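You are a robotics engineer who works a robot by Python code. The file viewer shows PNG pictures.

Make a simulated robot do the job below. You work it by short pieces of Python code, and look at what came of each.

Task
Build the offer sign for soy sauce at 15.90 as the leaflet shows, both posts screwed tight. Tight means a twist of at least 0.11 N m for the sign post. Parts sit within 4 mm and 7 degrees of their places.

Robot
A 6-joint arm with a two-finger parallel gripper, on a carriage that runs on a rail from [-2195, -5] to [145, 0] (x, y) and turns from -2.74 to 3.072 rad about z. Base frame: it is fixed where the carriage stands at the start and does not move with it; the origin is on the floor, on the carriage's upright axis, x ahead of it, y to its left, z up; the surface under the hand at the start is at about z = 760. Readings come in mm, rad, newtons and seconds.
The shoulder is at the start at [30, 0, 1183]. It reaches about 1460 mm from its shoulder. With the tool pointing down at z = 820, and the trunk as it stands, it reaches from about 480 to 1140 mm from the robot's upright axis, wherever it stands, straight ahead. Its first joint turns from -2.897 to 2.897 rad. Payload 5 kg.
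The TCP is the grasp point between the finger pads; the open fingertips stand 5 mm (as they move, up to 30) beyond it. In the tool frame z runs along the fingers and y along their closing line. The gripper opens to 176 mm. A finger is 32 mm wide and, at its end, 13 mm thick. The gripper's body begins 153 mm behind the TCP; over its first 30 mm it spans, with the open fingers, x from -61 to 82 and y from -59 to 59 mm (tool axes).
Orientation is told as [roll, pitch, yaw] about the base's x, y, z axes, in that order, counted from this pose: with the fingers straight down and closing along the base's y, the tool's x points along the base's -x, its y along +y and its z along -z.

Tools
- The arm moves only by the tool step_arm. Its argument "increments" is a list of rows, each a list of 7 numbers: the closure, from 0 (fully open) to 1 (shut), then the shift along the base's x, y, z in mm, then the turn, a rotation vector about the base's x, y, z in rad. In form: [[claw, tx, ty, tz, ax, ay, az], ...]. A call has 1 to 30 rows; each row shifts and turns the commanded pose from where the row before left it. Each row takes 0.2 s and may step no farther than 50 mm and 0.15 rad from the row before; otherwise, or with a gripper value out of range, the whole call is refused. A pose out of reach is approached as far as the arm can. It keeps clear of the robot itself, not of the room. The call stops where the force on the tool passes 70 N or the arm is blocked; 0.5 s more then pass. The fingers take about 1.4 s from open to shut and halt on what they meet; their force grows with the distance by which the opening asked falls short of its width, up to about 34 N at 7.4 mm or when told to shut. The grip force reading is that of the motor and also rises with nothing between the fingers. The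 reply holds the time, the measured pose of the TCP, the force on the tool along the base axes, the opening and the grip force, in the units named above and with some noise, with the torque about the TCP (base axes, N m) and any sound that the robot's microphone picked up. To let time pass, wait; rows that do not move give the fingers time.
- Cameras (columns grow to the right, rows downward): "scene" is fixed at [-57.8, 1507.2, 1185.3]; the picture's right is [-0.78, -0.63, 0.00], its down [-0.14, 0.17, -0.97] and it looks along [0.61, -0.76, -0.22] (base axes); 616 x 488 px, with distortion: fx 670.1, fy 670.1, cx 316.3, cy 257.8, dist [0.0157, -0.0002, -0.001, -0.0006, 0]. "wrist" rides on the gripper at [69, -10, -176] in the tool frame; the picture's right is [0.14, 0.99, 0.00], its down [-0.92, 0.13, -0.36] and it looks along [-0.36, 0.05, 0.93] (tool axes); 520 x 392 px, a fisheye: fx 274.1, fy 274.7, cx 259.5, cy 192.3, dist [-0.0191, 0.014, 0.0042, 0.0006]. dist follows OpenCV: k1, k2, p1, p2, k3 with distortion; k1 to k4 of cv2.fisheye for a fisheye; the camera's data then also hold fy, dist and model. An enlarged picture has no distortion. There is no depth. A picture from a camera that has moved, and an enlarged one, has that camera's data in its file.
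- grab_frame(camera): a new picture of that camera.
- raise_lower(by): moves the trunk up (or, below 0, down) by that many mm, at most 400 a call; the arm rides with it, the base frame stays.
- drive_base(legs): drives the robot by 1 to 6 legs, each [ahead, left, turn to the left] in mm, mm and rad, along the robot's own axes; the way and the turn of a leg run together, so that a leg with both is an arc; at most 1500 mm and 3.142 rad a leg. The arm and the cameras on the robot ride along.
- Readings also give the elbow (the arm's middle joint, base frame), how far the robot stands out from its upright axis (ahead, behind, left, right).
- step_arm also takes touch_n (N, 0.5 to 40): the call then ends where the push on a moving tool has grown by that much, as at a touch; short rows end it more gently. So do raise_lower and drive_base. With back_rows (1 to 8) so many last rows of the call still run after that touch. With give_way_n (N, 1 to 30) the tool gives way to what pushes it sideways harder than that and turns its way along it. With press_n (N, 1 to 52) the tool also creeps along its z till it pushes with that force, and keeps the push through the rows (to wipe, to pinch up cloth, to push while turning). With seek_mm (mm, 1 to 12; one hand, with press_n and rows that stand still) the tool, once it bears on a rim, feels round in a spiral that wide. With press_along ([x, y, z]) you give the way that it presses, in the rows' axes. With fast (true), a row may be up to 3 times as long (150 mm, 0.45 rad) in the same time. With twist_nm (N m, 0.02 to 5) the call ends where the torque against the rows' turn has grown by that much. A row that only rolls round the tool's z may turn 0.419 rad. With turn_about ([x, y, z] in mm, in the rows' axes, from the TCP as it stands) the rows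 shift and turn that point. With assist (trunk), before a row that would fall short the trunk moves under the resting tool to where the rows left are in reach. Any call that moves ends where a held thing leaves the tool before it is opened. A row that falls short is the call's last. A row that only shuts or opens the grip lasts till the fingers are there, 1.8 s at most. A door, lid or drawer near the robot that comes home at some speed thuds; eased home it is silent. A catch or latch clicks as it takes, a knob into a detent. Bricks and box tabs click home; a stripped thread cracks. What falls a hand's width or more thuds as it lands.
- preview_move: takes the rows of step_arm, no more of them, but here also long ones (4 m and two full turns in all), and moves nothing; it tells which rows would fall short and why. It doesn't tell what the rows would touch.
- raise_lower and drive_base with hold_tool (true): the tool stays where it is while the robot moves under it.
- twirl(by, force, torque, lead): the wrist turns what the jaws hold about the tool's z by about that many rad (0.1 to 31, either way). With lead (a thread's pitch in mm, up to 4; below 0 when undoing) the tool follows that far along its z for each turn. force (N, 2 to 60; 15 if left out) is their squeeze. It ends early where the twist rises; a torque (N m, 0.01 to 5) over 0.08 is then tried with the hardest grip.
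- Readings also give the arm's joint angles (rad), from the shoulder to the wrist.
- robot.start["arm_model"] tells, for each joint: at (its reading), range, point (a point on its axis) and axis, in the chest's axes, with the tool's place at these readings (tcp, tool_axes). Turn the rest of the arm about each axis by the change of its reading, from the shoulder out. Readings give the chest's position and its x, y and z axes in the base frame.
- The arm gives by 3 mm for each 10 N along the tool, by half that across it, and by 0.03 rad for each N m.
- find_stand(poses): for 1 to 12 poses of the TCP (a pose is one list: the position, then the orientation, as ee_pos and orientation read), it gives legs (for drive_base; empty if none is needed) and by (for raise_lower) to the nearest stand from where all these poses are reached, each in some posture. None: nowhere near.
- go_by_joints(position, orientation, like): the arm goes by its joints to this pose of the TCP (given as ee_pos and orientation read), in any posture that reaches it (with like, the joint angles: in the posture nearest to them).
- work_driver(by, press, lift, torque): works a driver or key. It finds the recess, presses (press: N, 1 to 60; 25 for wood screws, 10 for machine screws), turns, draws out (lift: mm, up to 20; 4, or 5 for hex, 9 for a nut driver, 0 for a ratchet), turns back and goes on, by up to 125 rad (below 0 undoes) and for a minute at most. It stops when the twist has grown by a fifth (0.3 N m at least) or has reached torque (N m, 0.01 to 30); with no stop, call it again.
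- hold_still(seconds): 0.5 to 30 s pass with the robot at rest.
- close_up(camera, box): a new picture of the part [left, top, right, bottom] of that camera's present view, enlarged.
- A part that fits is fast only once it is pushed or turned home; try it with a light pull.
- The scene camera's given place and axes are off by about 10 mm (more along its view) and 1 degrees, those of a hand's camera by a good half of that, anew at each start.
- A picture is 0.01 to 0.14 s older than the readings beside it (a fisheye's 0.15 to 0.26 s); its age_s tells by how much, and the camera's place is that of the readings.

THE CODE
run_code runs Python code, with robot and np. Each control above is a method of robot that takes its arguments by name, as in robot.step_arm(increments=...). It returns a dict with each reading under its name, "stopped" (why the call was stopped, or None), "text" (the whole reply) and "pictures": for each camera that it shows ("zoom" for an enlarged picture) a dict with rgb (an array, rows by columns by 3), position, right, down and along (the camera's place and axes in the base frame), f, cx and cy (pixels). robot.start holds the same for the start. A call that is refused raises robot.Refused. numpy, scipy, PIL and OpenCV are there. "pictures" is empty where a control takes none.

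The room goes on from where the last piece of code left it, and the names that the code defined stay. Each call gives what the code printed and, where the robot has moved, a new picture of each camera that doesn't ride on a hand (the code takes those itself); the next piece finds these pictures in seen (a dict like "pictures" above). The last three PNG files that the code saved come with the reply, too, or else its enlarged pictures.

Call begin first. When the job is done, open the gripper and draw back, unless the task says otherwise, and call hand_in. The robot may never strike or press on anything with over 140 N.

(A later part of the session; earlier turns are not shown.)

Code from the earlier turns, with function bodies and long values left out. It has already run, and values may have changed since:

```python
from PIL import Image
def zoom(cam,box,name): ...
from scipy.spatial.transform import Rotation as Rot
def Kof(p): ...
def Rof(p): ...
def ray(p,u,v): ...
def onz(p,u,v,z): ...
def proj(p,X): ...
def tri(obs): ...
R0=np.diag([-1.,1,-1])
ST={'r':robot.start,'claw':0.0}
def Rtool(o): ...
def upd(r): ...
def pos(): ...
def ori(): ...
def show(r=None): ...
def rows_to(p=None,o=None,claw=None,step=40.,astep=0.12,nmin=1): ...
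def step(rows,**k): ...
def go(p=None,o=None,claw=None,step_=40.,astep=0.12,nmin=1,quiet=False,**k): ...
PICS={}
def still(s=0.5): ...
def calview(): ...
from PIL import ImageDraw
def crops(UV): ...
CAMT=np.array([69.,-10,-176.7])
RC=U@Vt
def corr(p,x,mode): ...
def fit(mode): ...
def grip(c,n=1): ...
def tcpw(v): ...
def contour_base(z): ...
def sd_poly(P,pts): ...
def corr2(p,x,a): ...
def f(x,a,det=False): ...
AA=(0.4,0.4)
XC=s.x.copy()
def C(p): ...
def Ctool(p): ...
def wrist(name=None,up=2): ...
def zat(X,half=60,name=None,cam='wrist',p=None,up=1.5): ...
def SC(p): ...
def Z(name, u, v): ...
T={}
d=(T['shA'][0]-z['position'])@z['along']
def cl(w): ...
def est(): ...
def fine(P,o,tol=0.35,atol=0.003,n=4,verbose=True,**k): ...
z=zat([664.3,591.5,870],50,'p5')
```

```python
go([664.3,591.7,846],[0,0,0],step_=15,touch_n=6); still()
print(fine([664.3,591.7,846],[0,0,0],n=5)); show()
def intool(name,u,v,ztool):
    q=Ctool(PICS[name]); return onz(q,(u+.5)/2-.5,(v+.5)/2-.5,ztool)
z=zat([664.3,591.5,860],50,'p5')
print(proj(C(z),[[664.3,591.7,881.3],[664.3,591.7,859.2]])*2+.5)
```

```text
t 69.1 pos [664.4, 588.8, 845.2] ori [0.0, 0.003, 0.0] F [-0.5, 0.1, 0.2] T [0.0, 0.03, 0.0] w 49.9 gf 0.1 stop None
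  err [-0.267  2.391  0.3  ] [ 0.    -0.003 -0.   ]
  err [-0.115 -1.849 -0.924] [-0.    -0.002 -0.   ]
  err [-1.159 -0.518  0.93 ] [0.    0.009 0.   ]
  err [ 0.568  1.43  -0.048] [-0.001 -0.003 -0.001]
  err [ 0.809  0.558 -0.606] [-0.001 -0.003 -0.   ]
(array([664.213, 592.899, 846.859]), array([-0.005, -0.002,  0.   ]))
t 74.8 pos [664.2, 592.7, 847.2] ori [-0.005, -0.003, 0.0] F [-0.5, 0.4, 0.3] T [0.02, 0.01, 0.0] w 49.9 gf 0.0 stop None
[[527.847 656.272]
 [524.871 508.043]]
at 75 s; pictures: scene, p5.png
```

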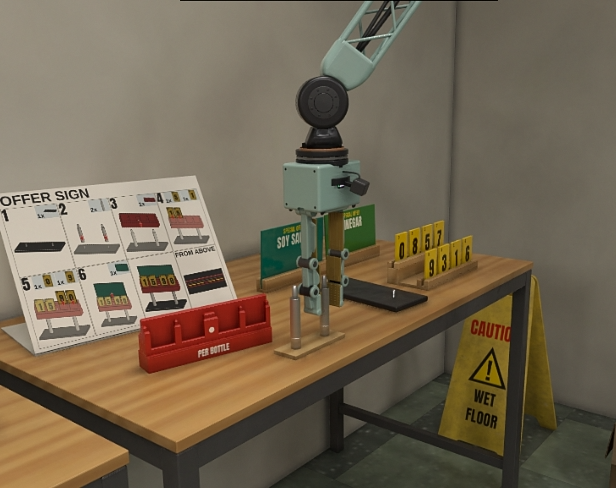

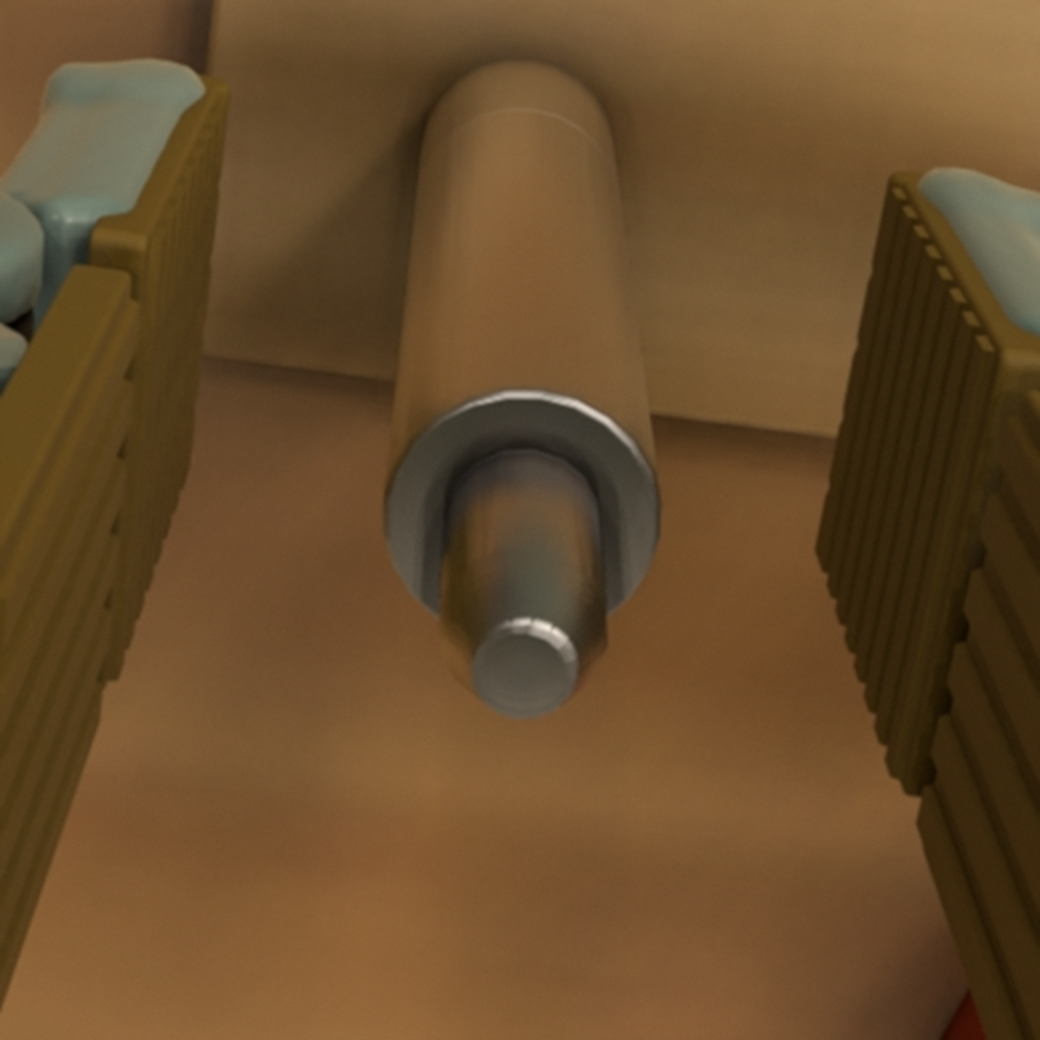

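```python
print(intool('p5',522,517,-12.3),intool('p5',525,668,-34.4))
def fine(P,o,tol=0.45,atol=0.004,n=5,g=0.55,verbose=True,**k):
    for i in range(n):
        e,eo=est(); d=np.array(P,float)-e; rv=(Rot.from_euler('xyz',o)*Rot.from_euler('xyz',eo).inv()).as_rotvec()
        if verbose: print('  err',d,rv)
        if np.abs(d[:2]).max()<tol and abs(d[2])<2*tol and np.abs(rv).max()<atol: break
        d=d-np.clip(d,-1.5,1.5)*(1-g); rv=rv-np.clip(rv,-.01,.01)*(1-g)
        m=int(max(1,np.ceil(np.linalg.norm(d)/30),np.ceil(np.linalg.norm(rv)/.1)))
        r=step([[ST['claw'],*(d/m),*(rv/m)]]*m,**k)
        if r['stopped']: show(); break
        still(0.5)
    return est()
print(fine([664.6,591.7,846],[0,0,0],n=5)); show()
z=zat([664.3,591.5,860],50,'p5')
```

```text
[ -0.775  -1.354 -12.3  ] [ -0.94   -1.424 -34.4  ]
  err [ 0.387 -1.199 -0.859] [ 0.005  0.002 -0.   ]
  err [-0.247 -1.052  1.568] [0.005 0.002 0.   ]
  err [-1.185 -0.075 -0.652] [-0.001 -0.003 -0.   ]
  err [ 0.698  0.463 -1.134] [-0.    -0.003 -0.001]
  err [0.332 1.502 1.8  ] [-0.001 -0.004 -0.   ]
(array([665.2  , 591.888, 846.422]), array([-0.   , -0.002,  0.   ]))
t 79.9 pos [665.2, 591.7, 846.3] ori [-0.001, -0.002, 0.0] F [0.7, -0.3, -0.3] T [0.01, 0.02, 0.01] w 49.9 gf 0.0 stop None
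at 80 s; pictures: scene, p5.png
```

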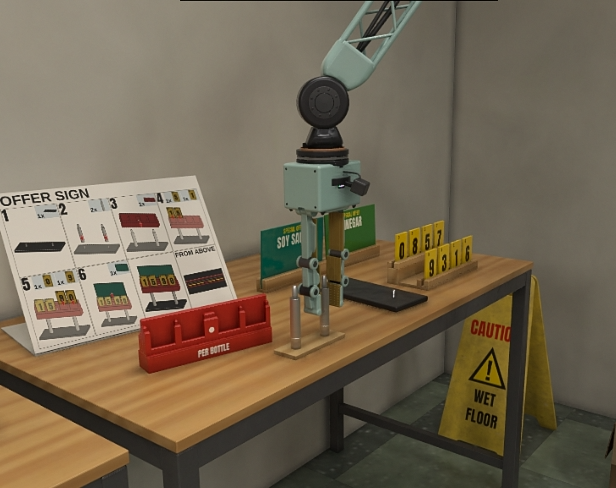

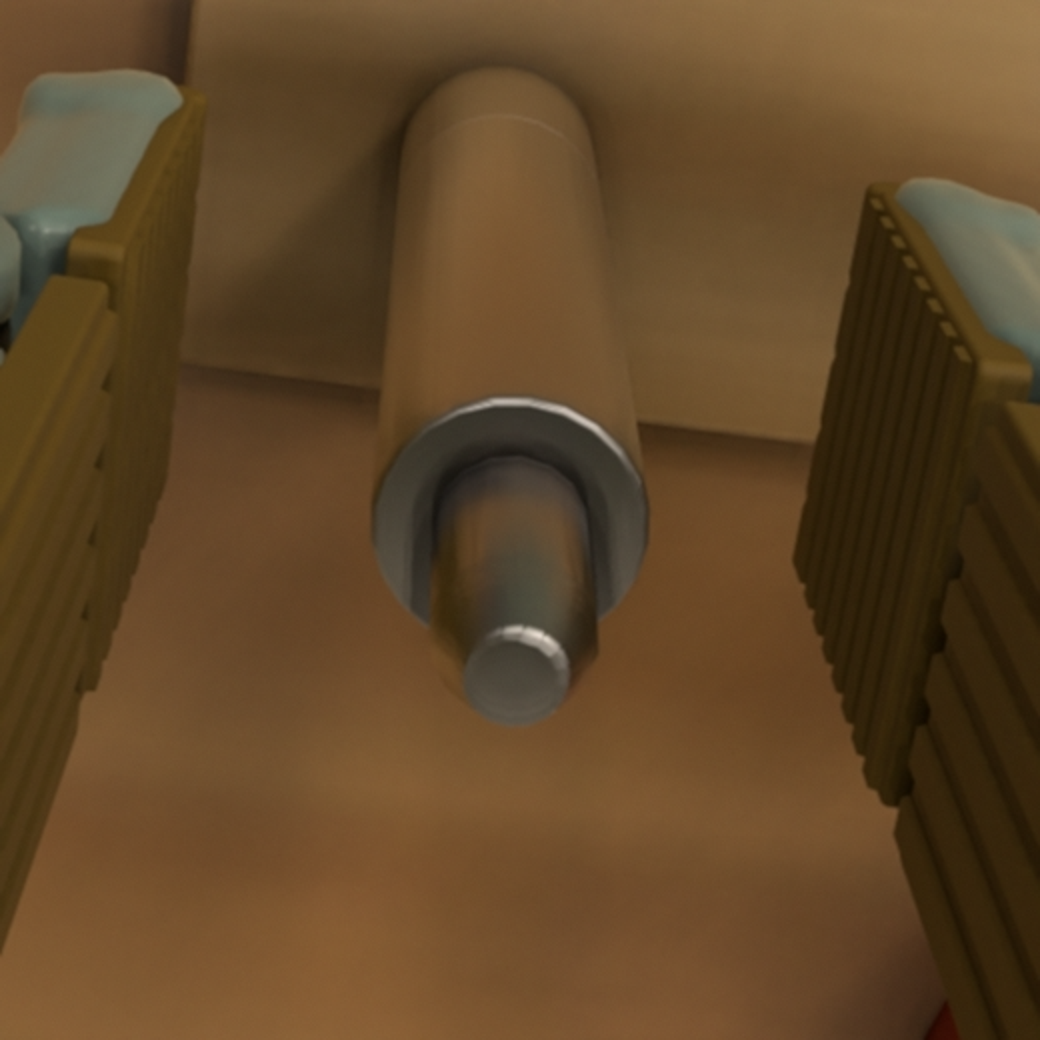

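```python
print(intool('p5',510,524,-12.8),intool('p5',516,676,-34.9))
r=grip(cl(24)); show(); r=grip(1.0); still(); show(); print(r['text'])
z=zat([664.3,591.5,860],50,'p5')
```

```text
[ -0.231  -0.76  -12.8  ] [ -0.437  -0.73  -34.9  ]
t 80.6 pos [665.2, 591.7, 846.2] ori [-0.001, -0.002, 0.0] F [-0.2, -0.5, 0.1] T [-0.02, 0.03, -0.02] w 23.7 gf 0.5 stop None
t 81.9 pos [665.2, 591.7, 846.2] ori [-0.001, -0.002, 0.0] F [-0.5, -0.3, 0.6] T [0.05, 0.01, 0.03] w 18.0 gf 33.9 stop None
time_s: 81.4
ee_pos: [665.2, 591.8, 846.2]
orientation: [-0.001, -0.002, 0.0]
contact_force: [0.5, -0.4, -0.9]
mean force: [0.0, 0.09, 0.36]
torque: [0.03, -0.01, -0.02]
gripper_width: 18.0
grip_force: 33.5
joint angles: [-0.75, 0.939, 0.0, 1.564, -0.003, 0.637, 0.754]
elbow: [435.0, 375.1, 1529.7]
joints allow a turn about the tool's z of: [2.269, -3.665]
trunk travel left (down, up): [-150.0, 200.0]
robot x, y, heading: [-0.1, -0.5, 0.005]
stands out: [736.0, 2425.0, 664.0, 247.0]
chest position: [-0.6, 0.6, 1183.9]
chest axes: [[1.0, 0.0, 0.0], [0.0, 1.0, 0.0], [0.0, 0.0, 1.0]]
at 82 s; pictures: scene, p5.png
```

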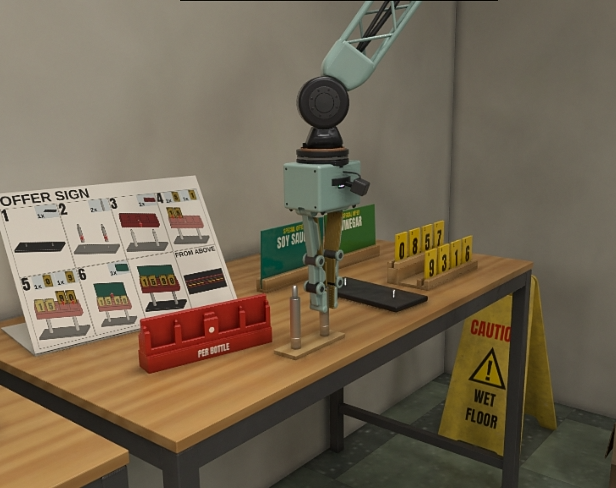

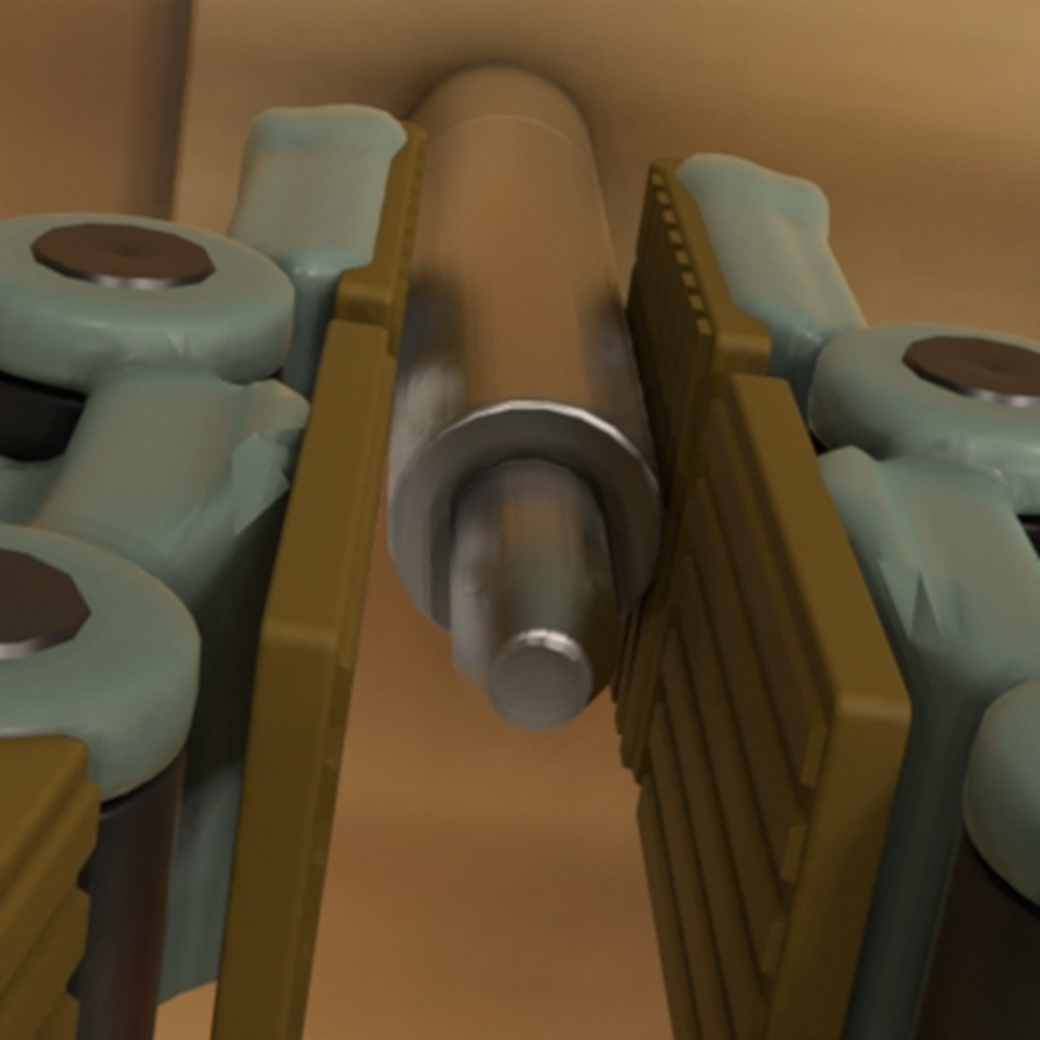

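```python
r=step([[1,0,0,4,0,0,0]]*8,touch_n=8); show()
if not r['stopped']:
    r=step([[1,0,0,15,0,0,0]]*4); still(); show()
z=zat(tcpw([0,0,-13]),50,'p6')
zat([664,610,820],60,'s1',cam='scene')
```

```text
t 83.9 pos [663.9, 591.4, 879.3] ori [-0.001, -0.004, 0.0] F [0.3, 0.4, -1.3] T [0.0, -0.01, -0.02] w 18.0 gf 34.4 stop None
t 85.7 pos [665.9, 591.5, 939.3] ori [-0.001, -0.002, 0.0] F [0.8, -0.5, -0.2] T [0.01, -0.02, -0.02] w 18.0 gf 34.0 stop None
at 86 s; pictures: scene, p6.png, s1.png
```

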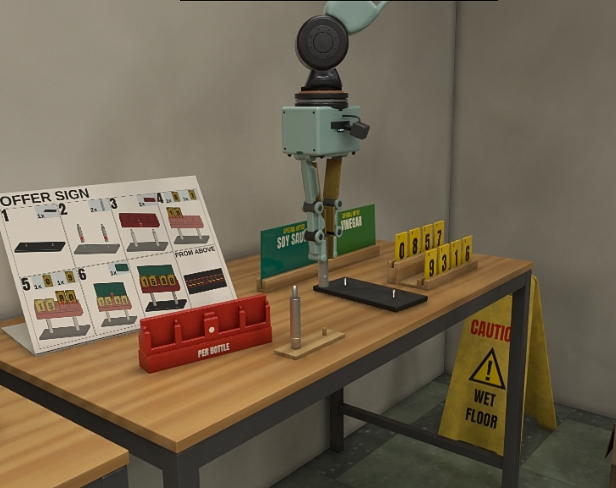

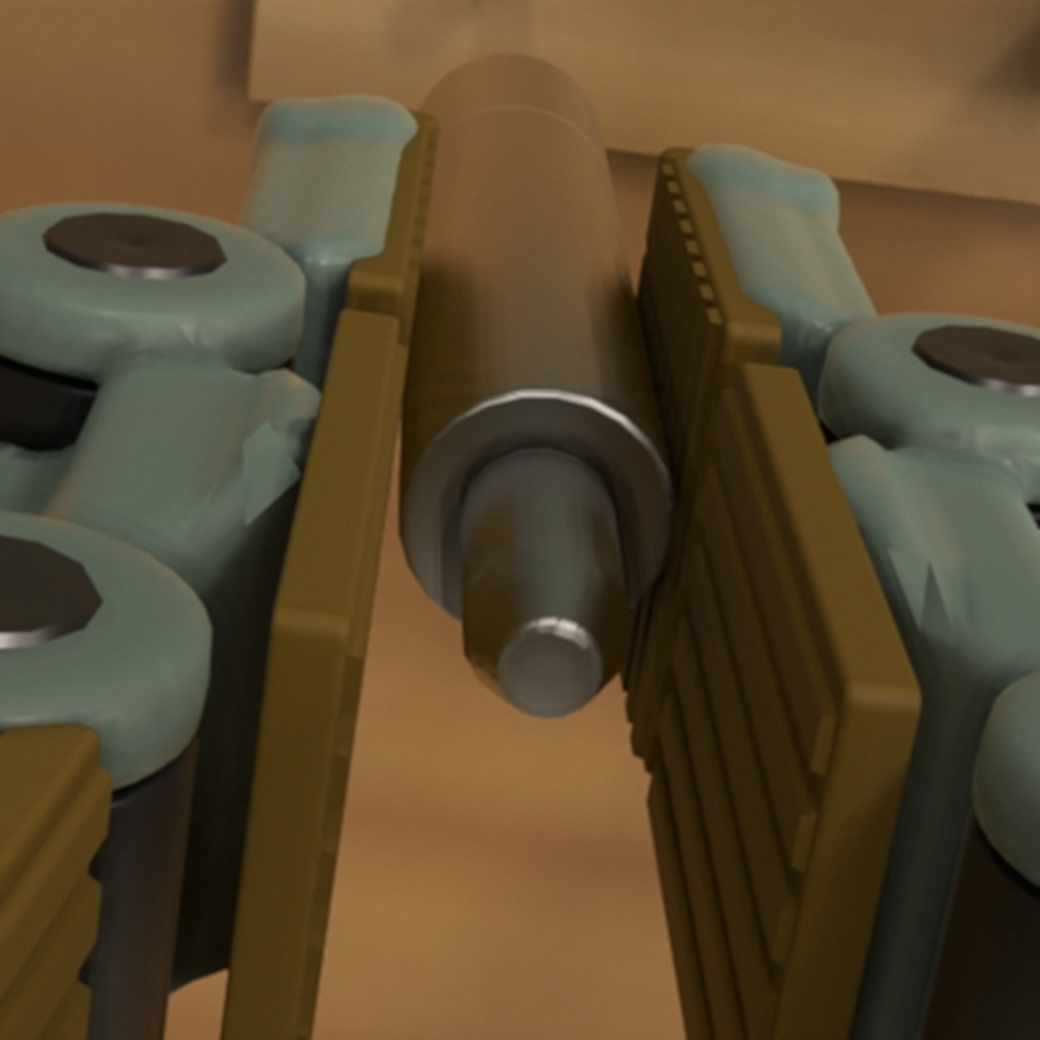

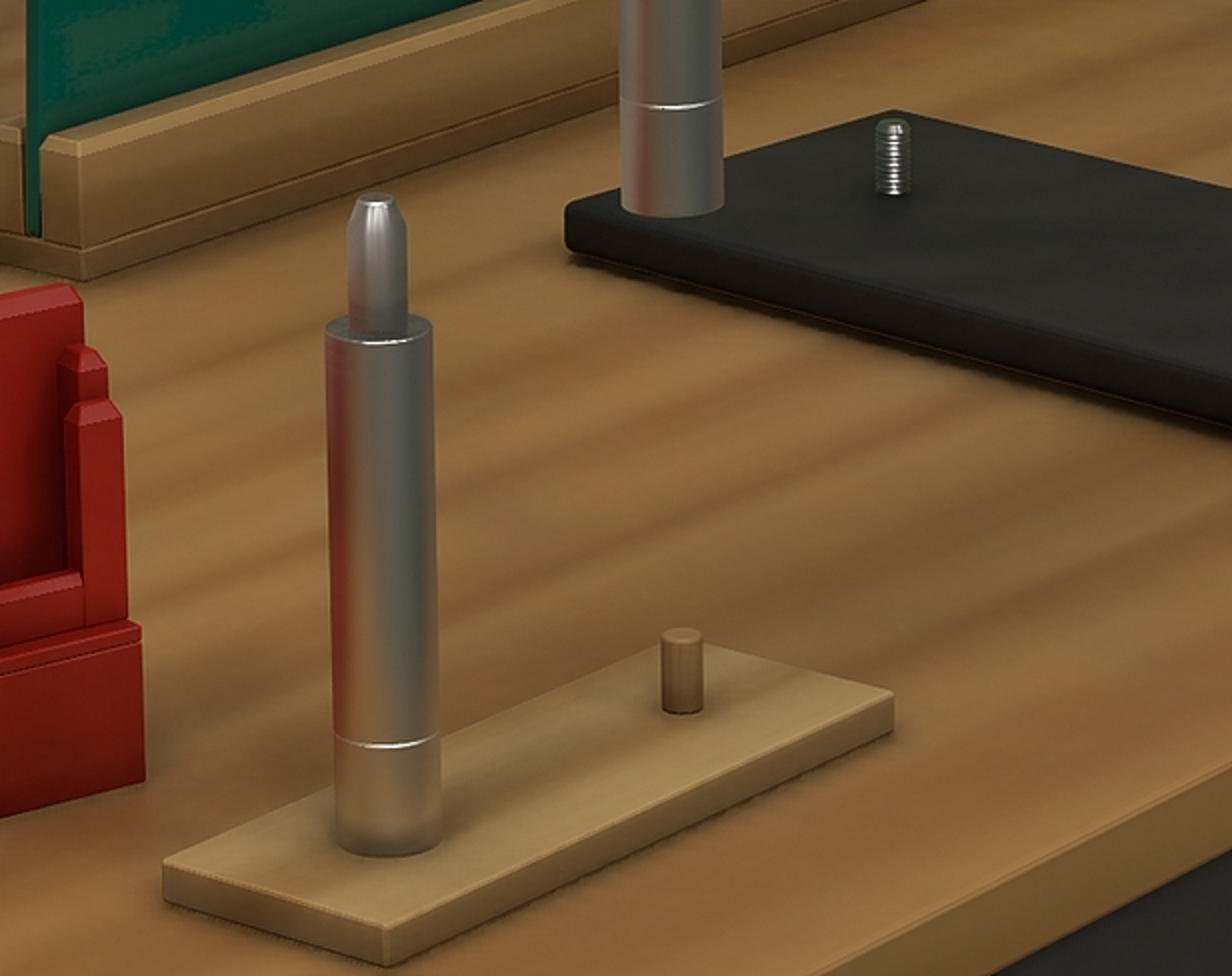

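```python
print(intool('p6',536,516,-13),intool('p6',550,667,-35))
def draw(name,polys,out=None,tool=False,cam=None):
    z=PICS[name]; q=cam if cam is not None else (Ctool(z) if tool else C(z))
    im=Image.fromarray(z['rgb']); im=im.resize((im.width*2,im.height*2),Image.BICUBIC); d=ImageDraw.Draw(im)
    cols=['cyan','lime','magenta','yellow','white','blue']
    for i,P in enumerate(polys):
        uv=proj(q,P)*2+.5
        if len(uv)==1: u,v=uv[0]; d.line([u-8,v,u+8,v],fill=cols[i%6]); d.line([u,v-8,u,v+8],fill=cols[i%6])
        else: d.line([tuple(x) for x in uv],fill=cols[i%6])
    im.save((out or name)+'.png')
def circ(c,r): 
    t=np.linspace(0,2*np.pi,49); return np.array(c,float)+np.c_[r*np.cos(t),r*np.sin(t),0*t]
e_=np.array([np.cos(XC[8]),np.sin(XC[8]),0]); BC=np.array([XC[6],XC[7],0])
SA=BC-70*e_+[0,0,791]; SB=BC+70*e_+[0,0,791]; print(SA,SB)
go([SB[0],SB[1],940],[0,0,0]); go([SB[0],SB[1],910],[0,0,0]); still(); print(fine([SB[0],SB[1],910],[0,0,0],n=3))
z=zat(tcpw([0,0,60]),50,'p7')
e,eo=est(); Rt=Rtool(eo)
draw('p7',[circ(SB,3.2),circ([0,0,78],9)@Rt.T+e,circ([0,0,-13],9)@Rt.T+e])
zat(SB+[0,0,25],52,'s1',cam='scene')
```

```text
[ -0.204   0.201 -13.   ] [ -0.33    0.572 -35.   ]
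[682.785 330.083 791.   ] [822.034 315.603 791.   ]
t 87.8 pos [820.0, 315.8, 940.2] ori [-0.002, -0.004, 0.0] F [-1.0, -0.6, 0.4] T [-0.06, -0.01, 0.0] w 18.0 gf 33.7 stop None
t 88.5 pos [822.2, 316.9, 910.7] ori [0.006, 0.006, 0.001] F [0.1, 0.0, -0.8] T [0.06, -0.02, 0.0] w 18.0 gf 33.2 stop None
  err [-0.58  -1.572  0.006] [-0.006 -0.004 -0.001]
  err [0.192 0.32  0.378] [0.001 0.002 0.   ]
(array([821.842, 315.283, 909.622]), array([-0.001, -0.002, -0.   ]))
at 90 s; pictures: scene, p7.png, s1.png
```

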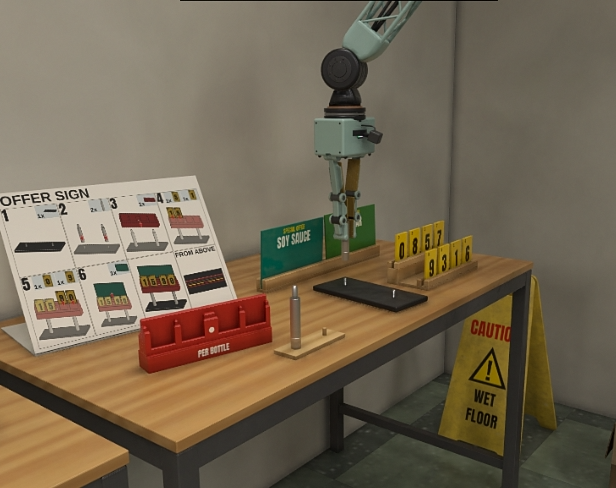

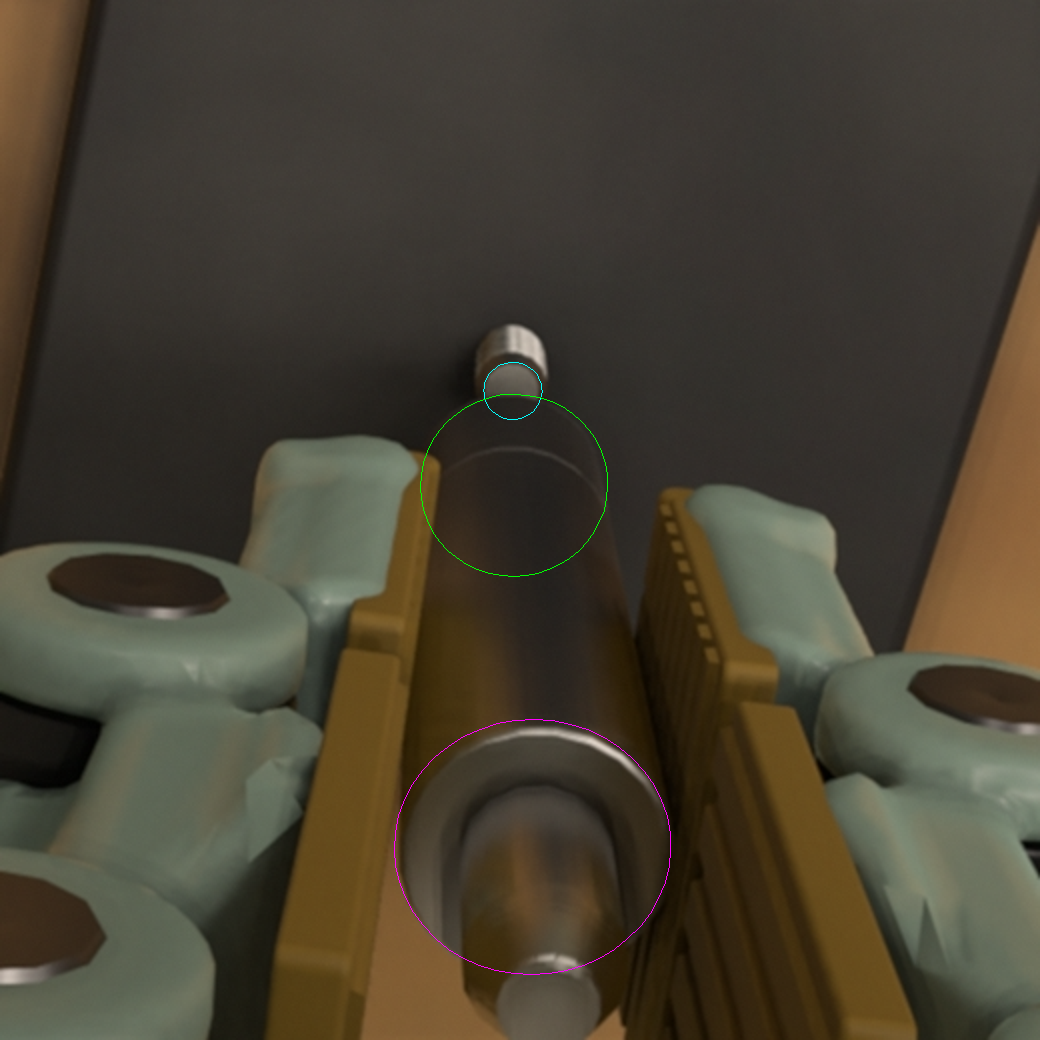

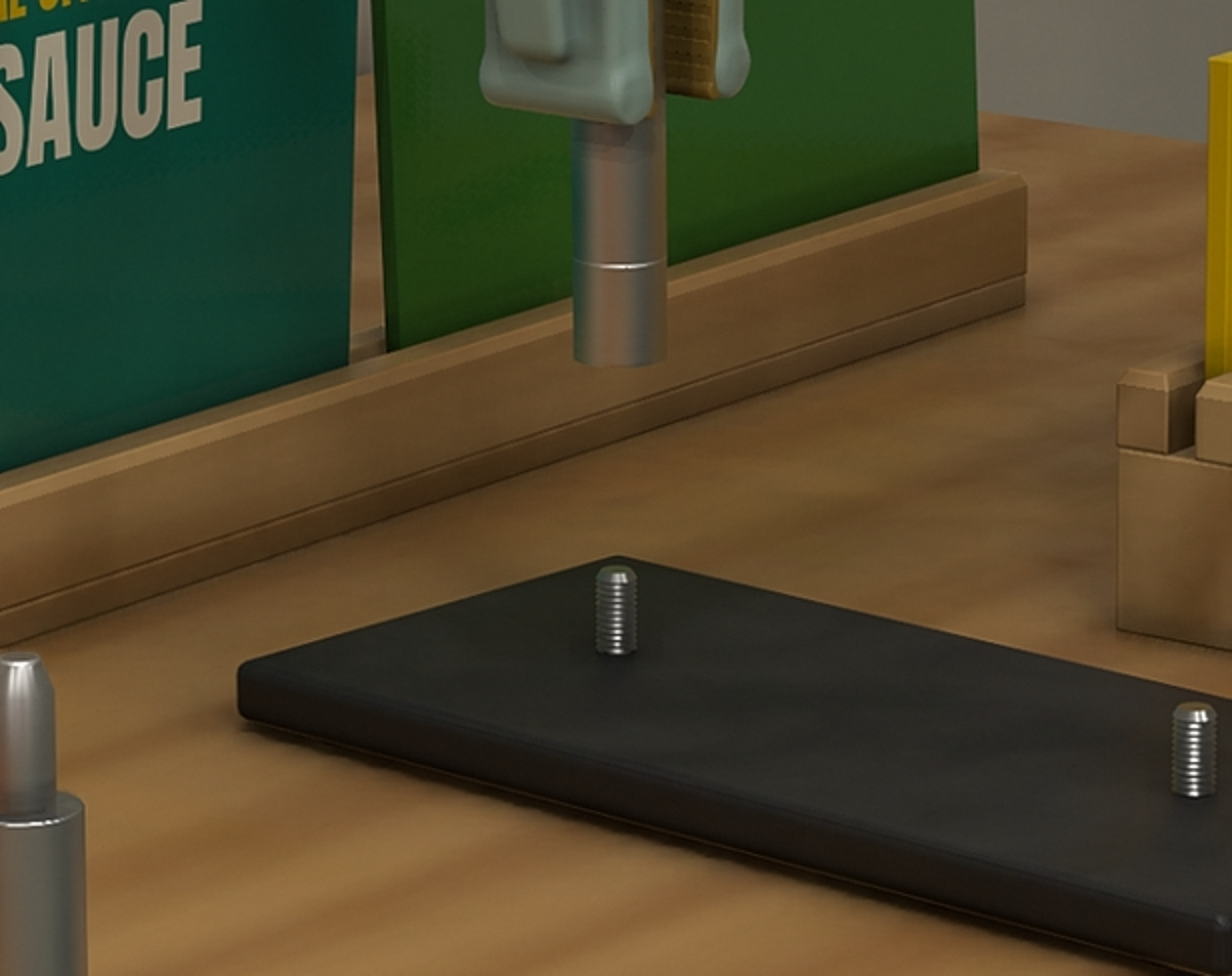

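```python
z=PICS['s1']; g=z['rgb'].astype(float).mean(2)
for (u,v0,v1,X) in((308,292,326,SB),(597,360,397,SA)):
    col=g[v0:v1,u-4:u+5].mean(1); col-=np.polyval(np.polyfit(np.arange(len(col)),col,2),np.arange(len(col)))
    fr=np.linspace(0.1,0.5,400); a=np.abs(np.exp(2j*np.pi*np.outer(fr,np.arange(len(col))))@col)
    d=(X-z['position'])@z['along']; print('pitch',1/fr[a.argmax()]*d/z['f']/0.96)
go([SB[0],SB[1],876],[0,0,0],step_=10); still(); print(fine([SB[0],SB[1],876],[0,0,0],n=4))
r=step([[1,0,0,-1,0,0,0]]*22,touch_n=3); show(); print(r['text'])
zat(SB+[0,0,15],52,'s1',cam='scene')
```

```text
pitch 1.2730616894227706
pitch 1.261036725981734
t 91.3 pos [823.6, 316.0, 875.1] ori [-0.001, -0.002, -0.001] F [0.5, 0.5, -0.8] T [0.03, -0.04, 0.01] w 18.0 gf 33.4 stop None
  err [-1.801 -1.018  0.581] [0.001 0.001 0.001]
  err [-0.856 -1.34   0.203] [0.002 0.002 0.001]
  err [1.381 0.168 0.222] [0.001 0.001 0.001]
  err [-0.086  0.642  0.317] [-0.005 -0.004 -0.001]
(array([821.074, 314.893, 875.63 ]), array([-0.003, -0.002,  0.001]))
t 98.5 pos [821.8, 315.9, 867.5] ori [-0.004, -0.002, 0.0] F [0.2, 0.1, -0.8] T [0.0, 0.0, 0.01] w 18.0 gf 33.8 stop stopped in row 11: the force on the tool changed by as much as was asked; the commanded pose now lies on the row's line, as far along as the tool got
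time_s: 98.5
ee_pos: [821.8, 315.9, 867.5]
orientation: [-0.004, -0.002, 0.0]
contact_force: [0.2, 0.1, -0.8]
torque: [0.0, 0.0, 0.01]
gripper_width: 18.0
grip_force: 33.8
joint angles: [-0.38, 0.899, 0.0, 1.607, -0.003, 0.635, 0.382]
elbow: [528.3, 200.2, 1550.6]
joints allow a turn about the tool's z of: [2.618, -3.316]
trunk travel left (down, up): [-150.0, 200.0]
robot x, y, heading: [-0.1, -0.5, 0.005]
stands out: [891.0, 2425.0, 379.0, 247.0]
chest position: [-0.6, 0.6, 1183.9]
chest axes: [[1.0, 0.0, 0.0], [0.0, 1.0, 0.0], [0.0, 0.0, 1.0]]
stopped in row 11: the force on the tool changed by as much as was asked; the commanded pose now lies on the row's line, as far along as the tool got
at 99 s; pictures: scene, s1.png
```

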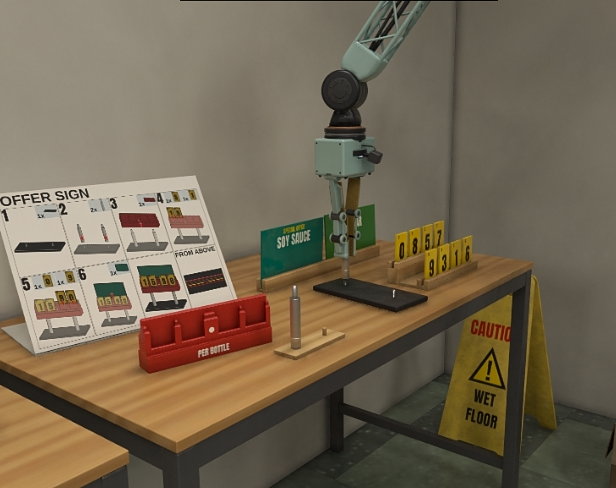

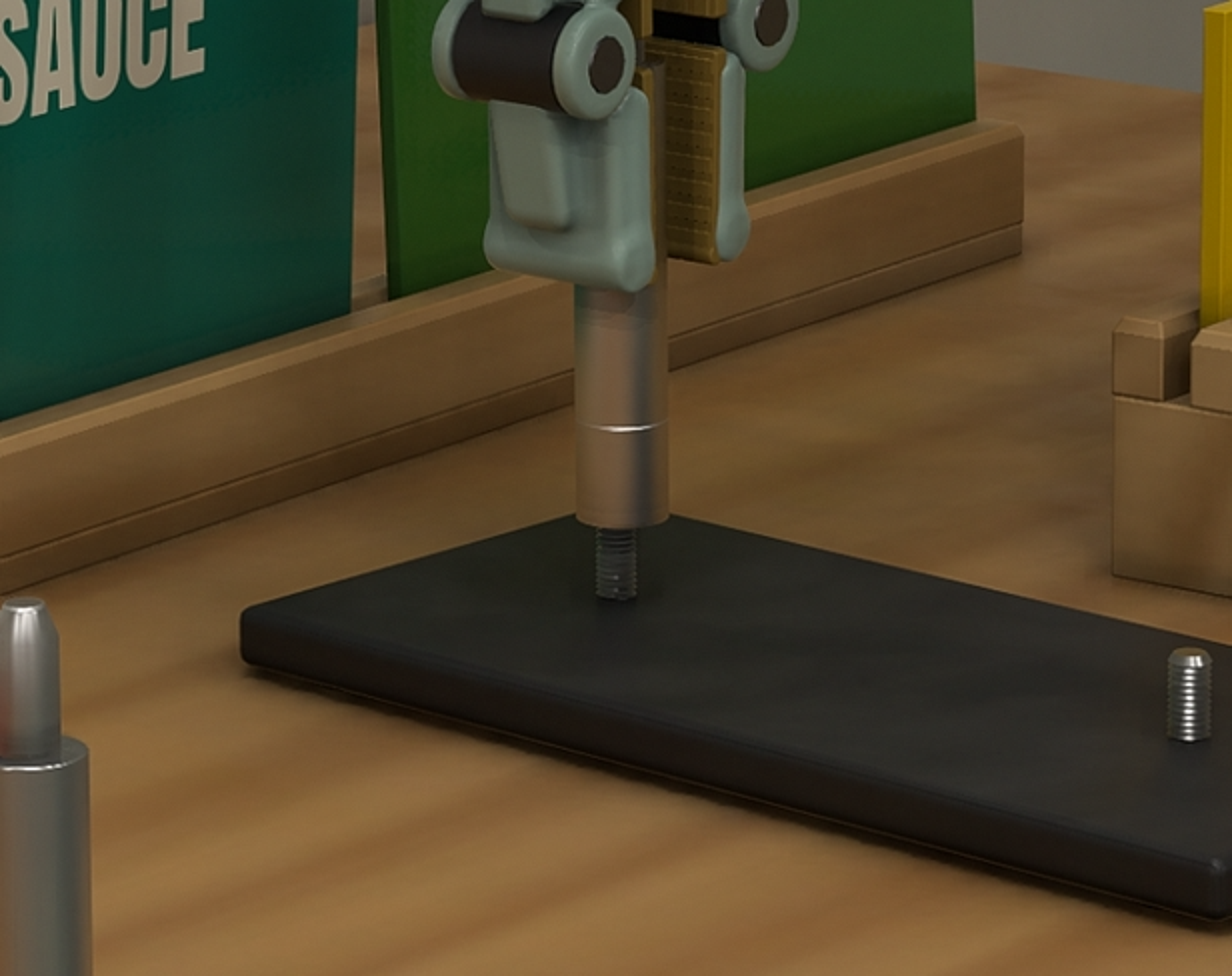

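```python
step([[1,0.9,0.7,1.0,0.003,0.001,0]]); still(); show()
r=step([[1,0,0,-0.8,0,0,0]]*20,touch_n=4); show()
r=still(); print(r.get('mean force'))
zat(SB+[0,0,15],52,'s1',cam='scene')
```

```text
t 99.5 pos [823.1, 316.4, 868.4] ori [-0.004, -0.002, 0.0] F [-0.2, -0.4, -1.5] T [-0.02, -0.02, 0.02] w 18.0 gf 32.9 stop None
t 103.1 pos [822.1, 316.7, 857.5] ori [-0.004, -0.002, 0.0] F [-0.1, 0.1, -2.5] T [0.01, -0.01, -0.02] w 18.0 gf 33.8 stop stopped in row 15: the force on the tool changed by as much as was asked; the commanded pose now lies on the row's line, as far along as the tool got
[-0.43, -0.02, -2.13]
at 104 s; pictures: scene, s1.png
```

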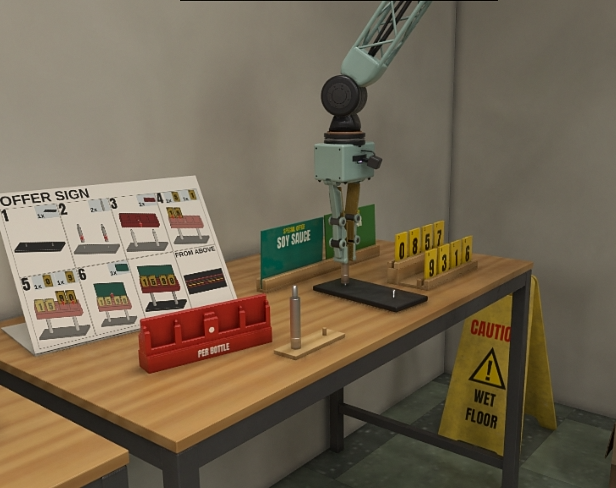

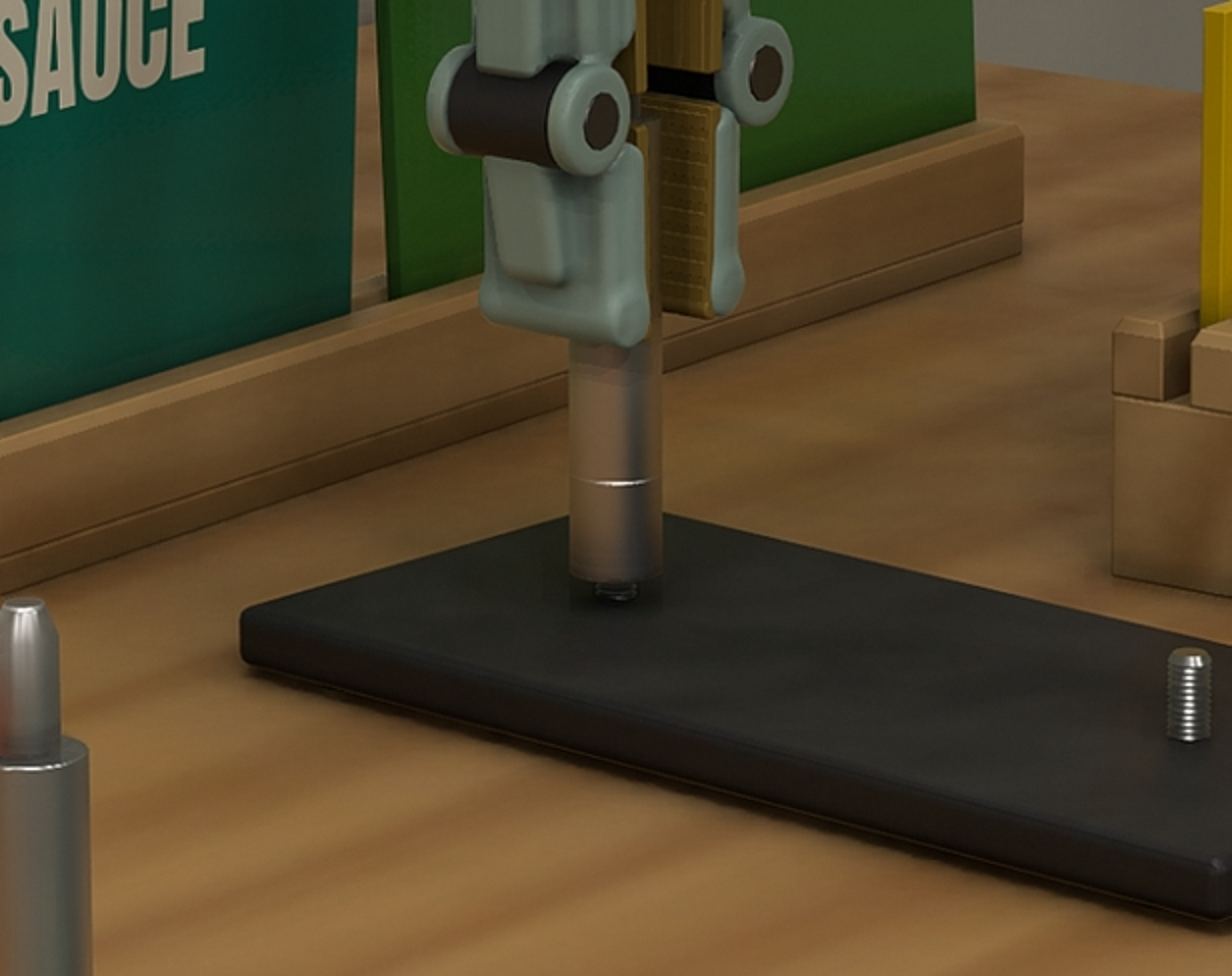

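```python
r=step([[1,0,0,-0.4,0,0,0]]*6,touch_n=3); show()
r=upd(robot.twirl(by=6.3,force=15,torque=0.14,lead=1.25)); print(r['text'])
zat(SB+[0,0,15],52,'s1',cam='scene')
```

```text
t 104.9 pos [822.1, 316.7, 857.5] ori [-0.004, -0.002, 0.0] F [-0.4, -1.0, 0.6] T [0.04, -0.02, 0.0] w 18.0 gf 33.6 stop stopped in row 4: the force on the tool changed by as much as was asked; the commanded pose now lies on the row's line, as far along as the tool got
time_s: 129.2
ee_pos: [822.3, 315.0, 854.2]
orientation: [-0.002, -0.008, -0.016]
contact_force: [0.0, -0.4, -0.6]
mean force: [-0.26, -0.03, 0.17]
torque: [-0.02, 0.03, -0.04]
gripper_width: 27.6
grip_force: 0.0
joint angles: [-0.38, 0.913, 0.0, 1.609, -0.003, 0.614, 0.401]
elbow: [531.0, 199.7, 1543.9]
trunk travel left (down, up): [-150.0, 200.0]
robot x, y, heading: [-0.1, -0.5, 0.005]
stands out: [890.0, 2425.0, 379.0, 247.0]
chest position: [-0.6, 0.6, 1183.9]
chest axes: [[1.0, 0.0, 0.0], [0.0, 1.0, 0.0], [0.0, 0.0, 1.0]]
fingers rolled: 6.301
strokes: 4
at 129 s; pictures: scene, s1.png
```

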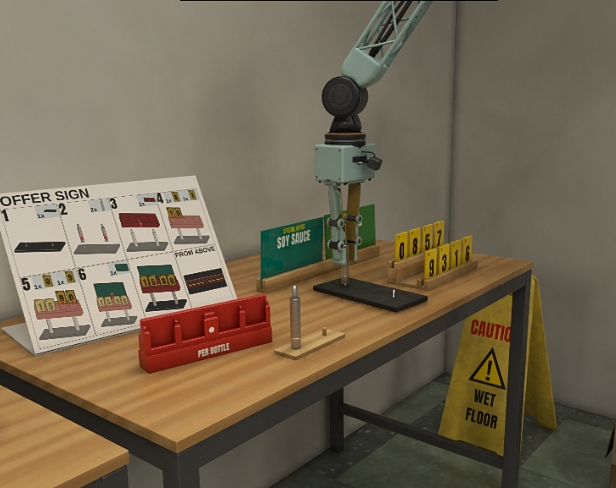

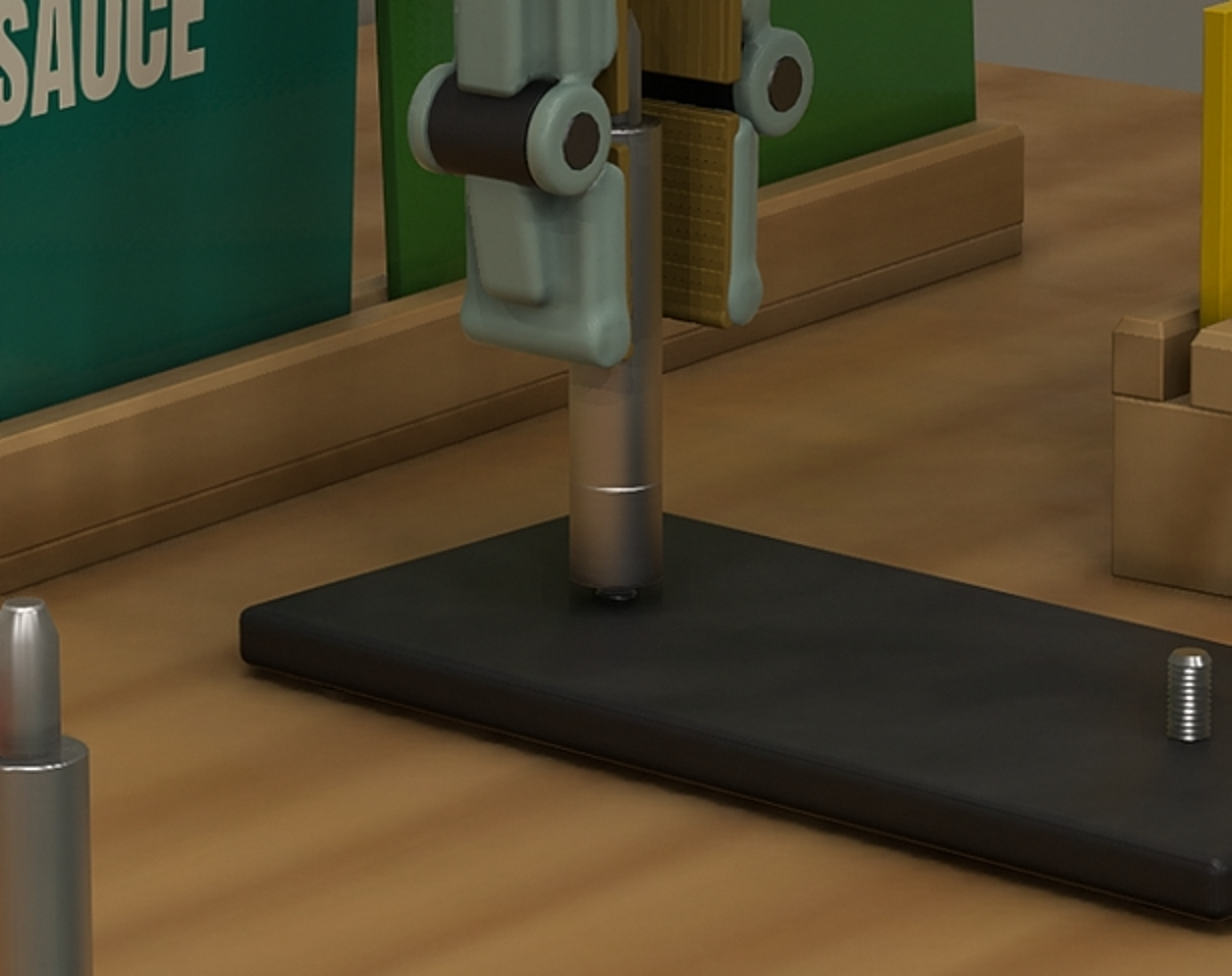

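```python
r=upd(robot.twirl(by=25,force=15,torque=0.16,lead=1.25)); print(r['text'])
zat(SB+[0,0,15],52,'s1',cam='scene')
```

```text
time_s: 198.9
ee_pos: [822.6, 316.1, 850.1]
orientation: [0.004, -0.013, 0.999]
contact_force: [-0.6, 0.4, 0.5]
mean force: [-0.14, 0.23, 0.04]
torque: [0.0, 0.0, 0.04]
gripper_width: 27.6
grip_force: 0.1
joint angles: [-0.377, 0.916, 0.0, 1.613, 0.016, 0.604, -0.634]
elbow: [536.8, 201.3, 1543.0]
trunk travel left (down, up): [-150.0, 200.0]
robot x, y, heading: [-0.1, -0.5, 0.005]
stands out: [892.0, 2425.0, 380.0, 247.0]
chest position: [-0.6, 0.6, 1183.9]
chest axes: [[1.0, 0.0, 0.0], [0.0, 1.0, 0.0], [0.0, 0.0, 1.0]]
fingers rolled: 18.5
strokes: 9
stopped: the twist at the wrist rose to the torque asked for
at 199 s; pictures: scene, s1.png
```

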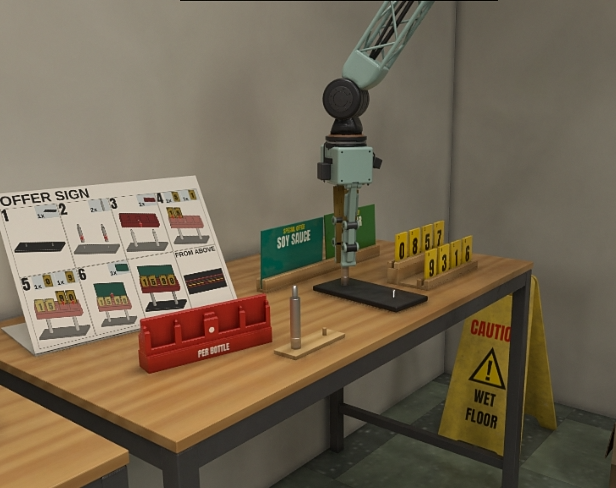

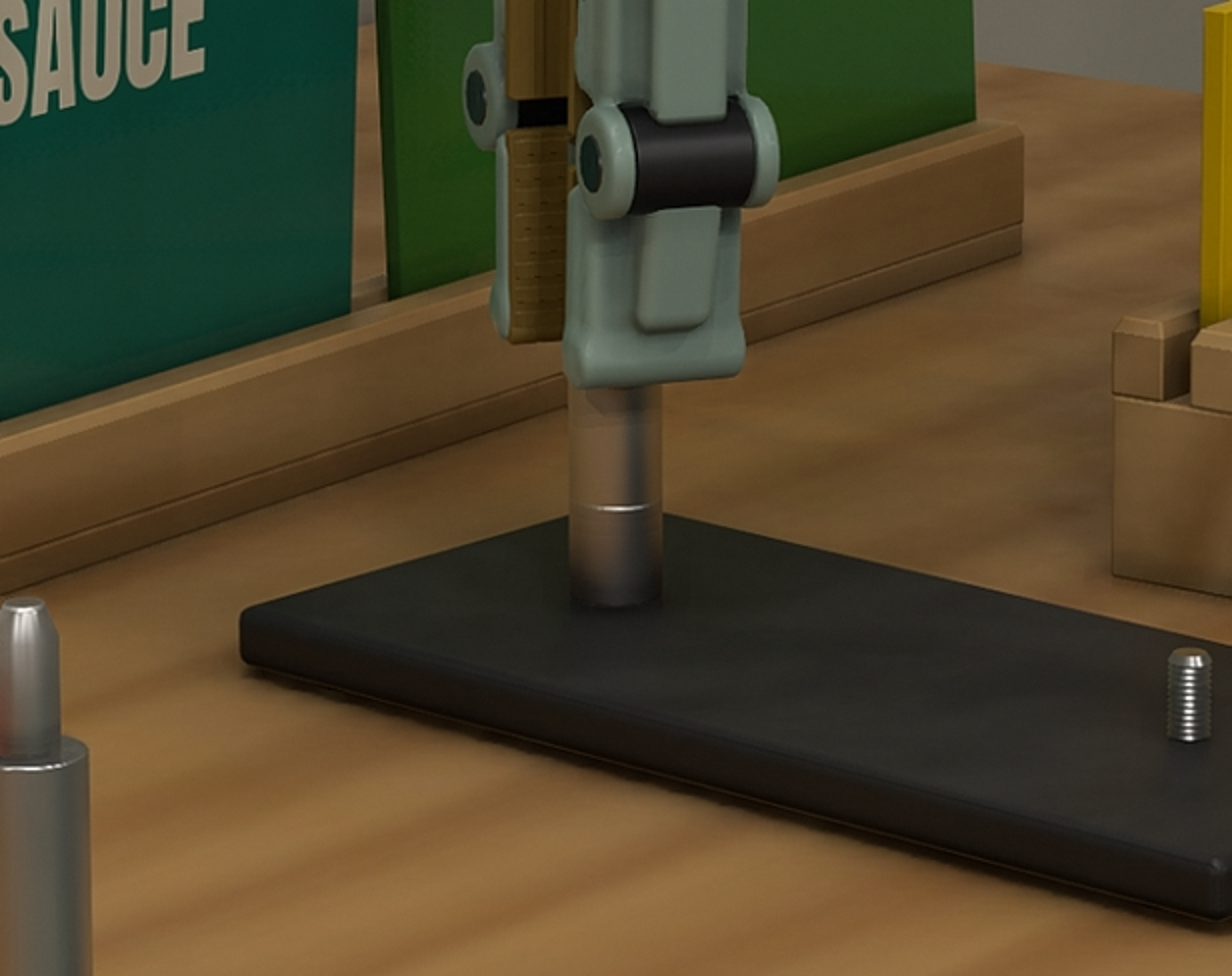

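```python
def meanFT(n=6):
    F=[];Tq=[]
    for i in range(n):
        r=still(0.5); F.append(r.get('mean force',r['contact_force'])); Tq.append(r['torque'])
    return np.mean(F,0),np.mean(Tq,0)
grip(1.0); show(); F0,T0=meanFT(); print(F0,T0)
for i in range(6):
    r=step([[1,0,0,0,0,0,-0.01]]*2,twist_nm=0.15); F,Tq=meanFT(4); print(r['stopped'],ori(),F,Tq-T0)
    if Tq[2]-T0[2]>0.13 or r['stopped']: break
```

```text
t 199.7 pos [822.5, 316.1, 850.0] ori [0.003, -0.012, 0.995] F [0.7, -0.2, 1.1] T [-0.04, -0.01, 0.04] w 18.1 gf 34.0 stop None
[-0.247  0.148  0.09 ] [-0.012  0.003 -0.002]
stopped in row 2: the torque grew by the amount asked; the commanded pose is now the measured one [ 0.003 -0.012  0.99 ] [-0.05  -0.077  0.022] [ 0.027 -0.013 -0.018]
at 206 s; pictures: scene
```

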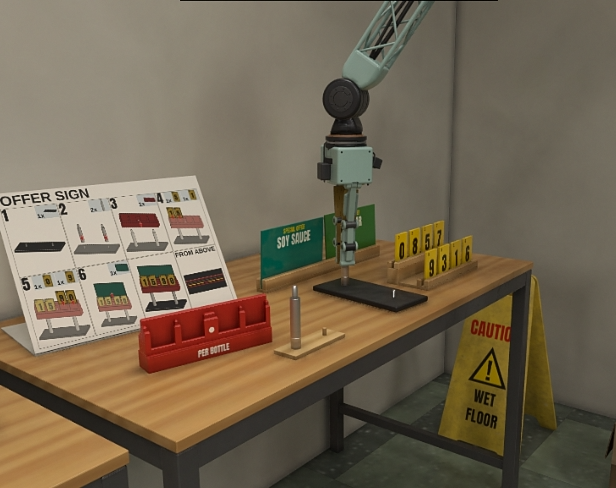

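```python
for i in range(8):
    r=step([[1,0,0,0,0,0,-0.003]]); F,Tq=meanFT(4); print(r['stopped'],ori(),F,Tq-T0)
    if Tq[2]-T0[2]>0.14 or r['stopped']: break
```

```text
None [ 0.003 -0.012  0.99 ] [ 0.02  0.37 -0.07] [ 0.004 -0.006 -0.038]
None [ 0.003 -0.012  0.99 ] [-0.13   0.247  0.115] [ 0.032  0.019 -0.021]
None [ 0.001 -0.012  0.985] [ 0.122 -0.217  0.058] [-0.003 -0.006  0.152]
at 213 s; pictures: scene
```

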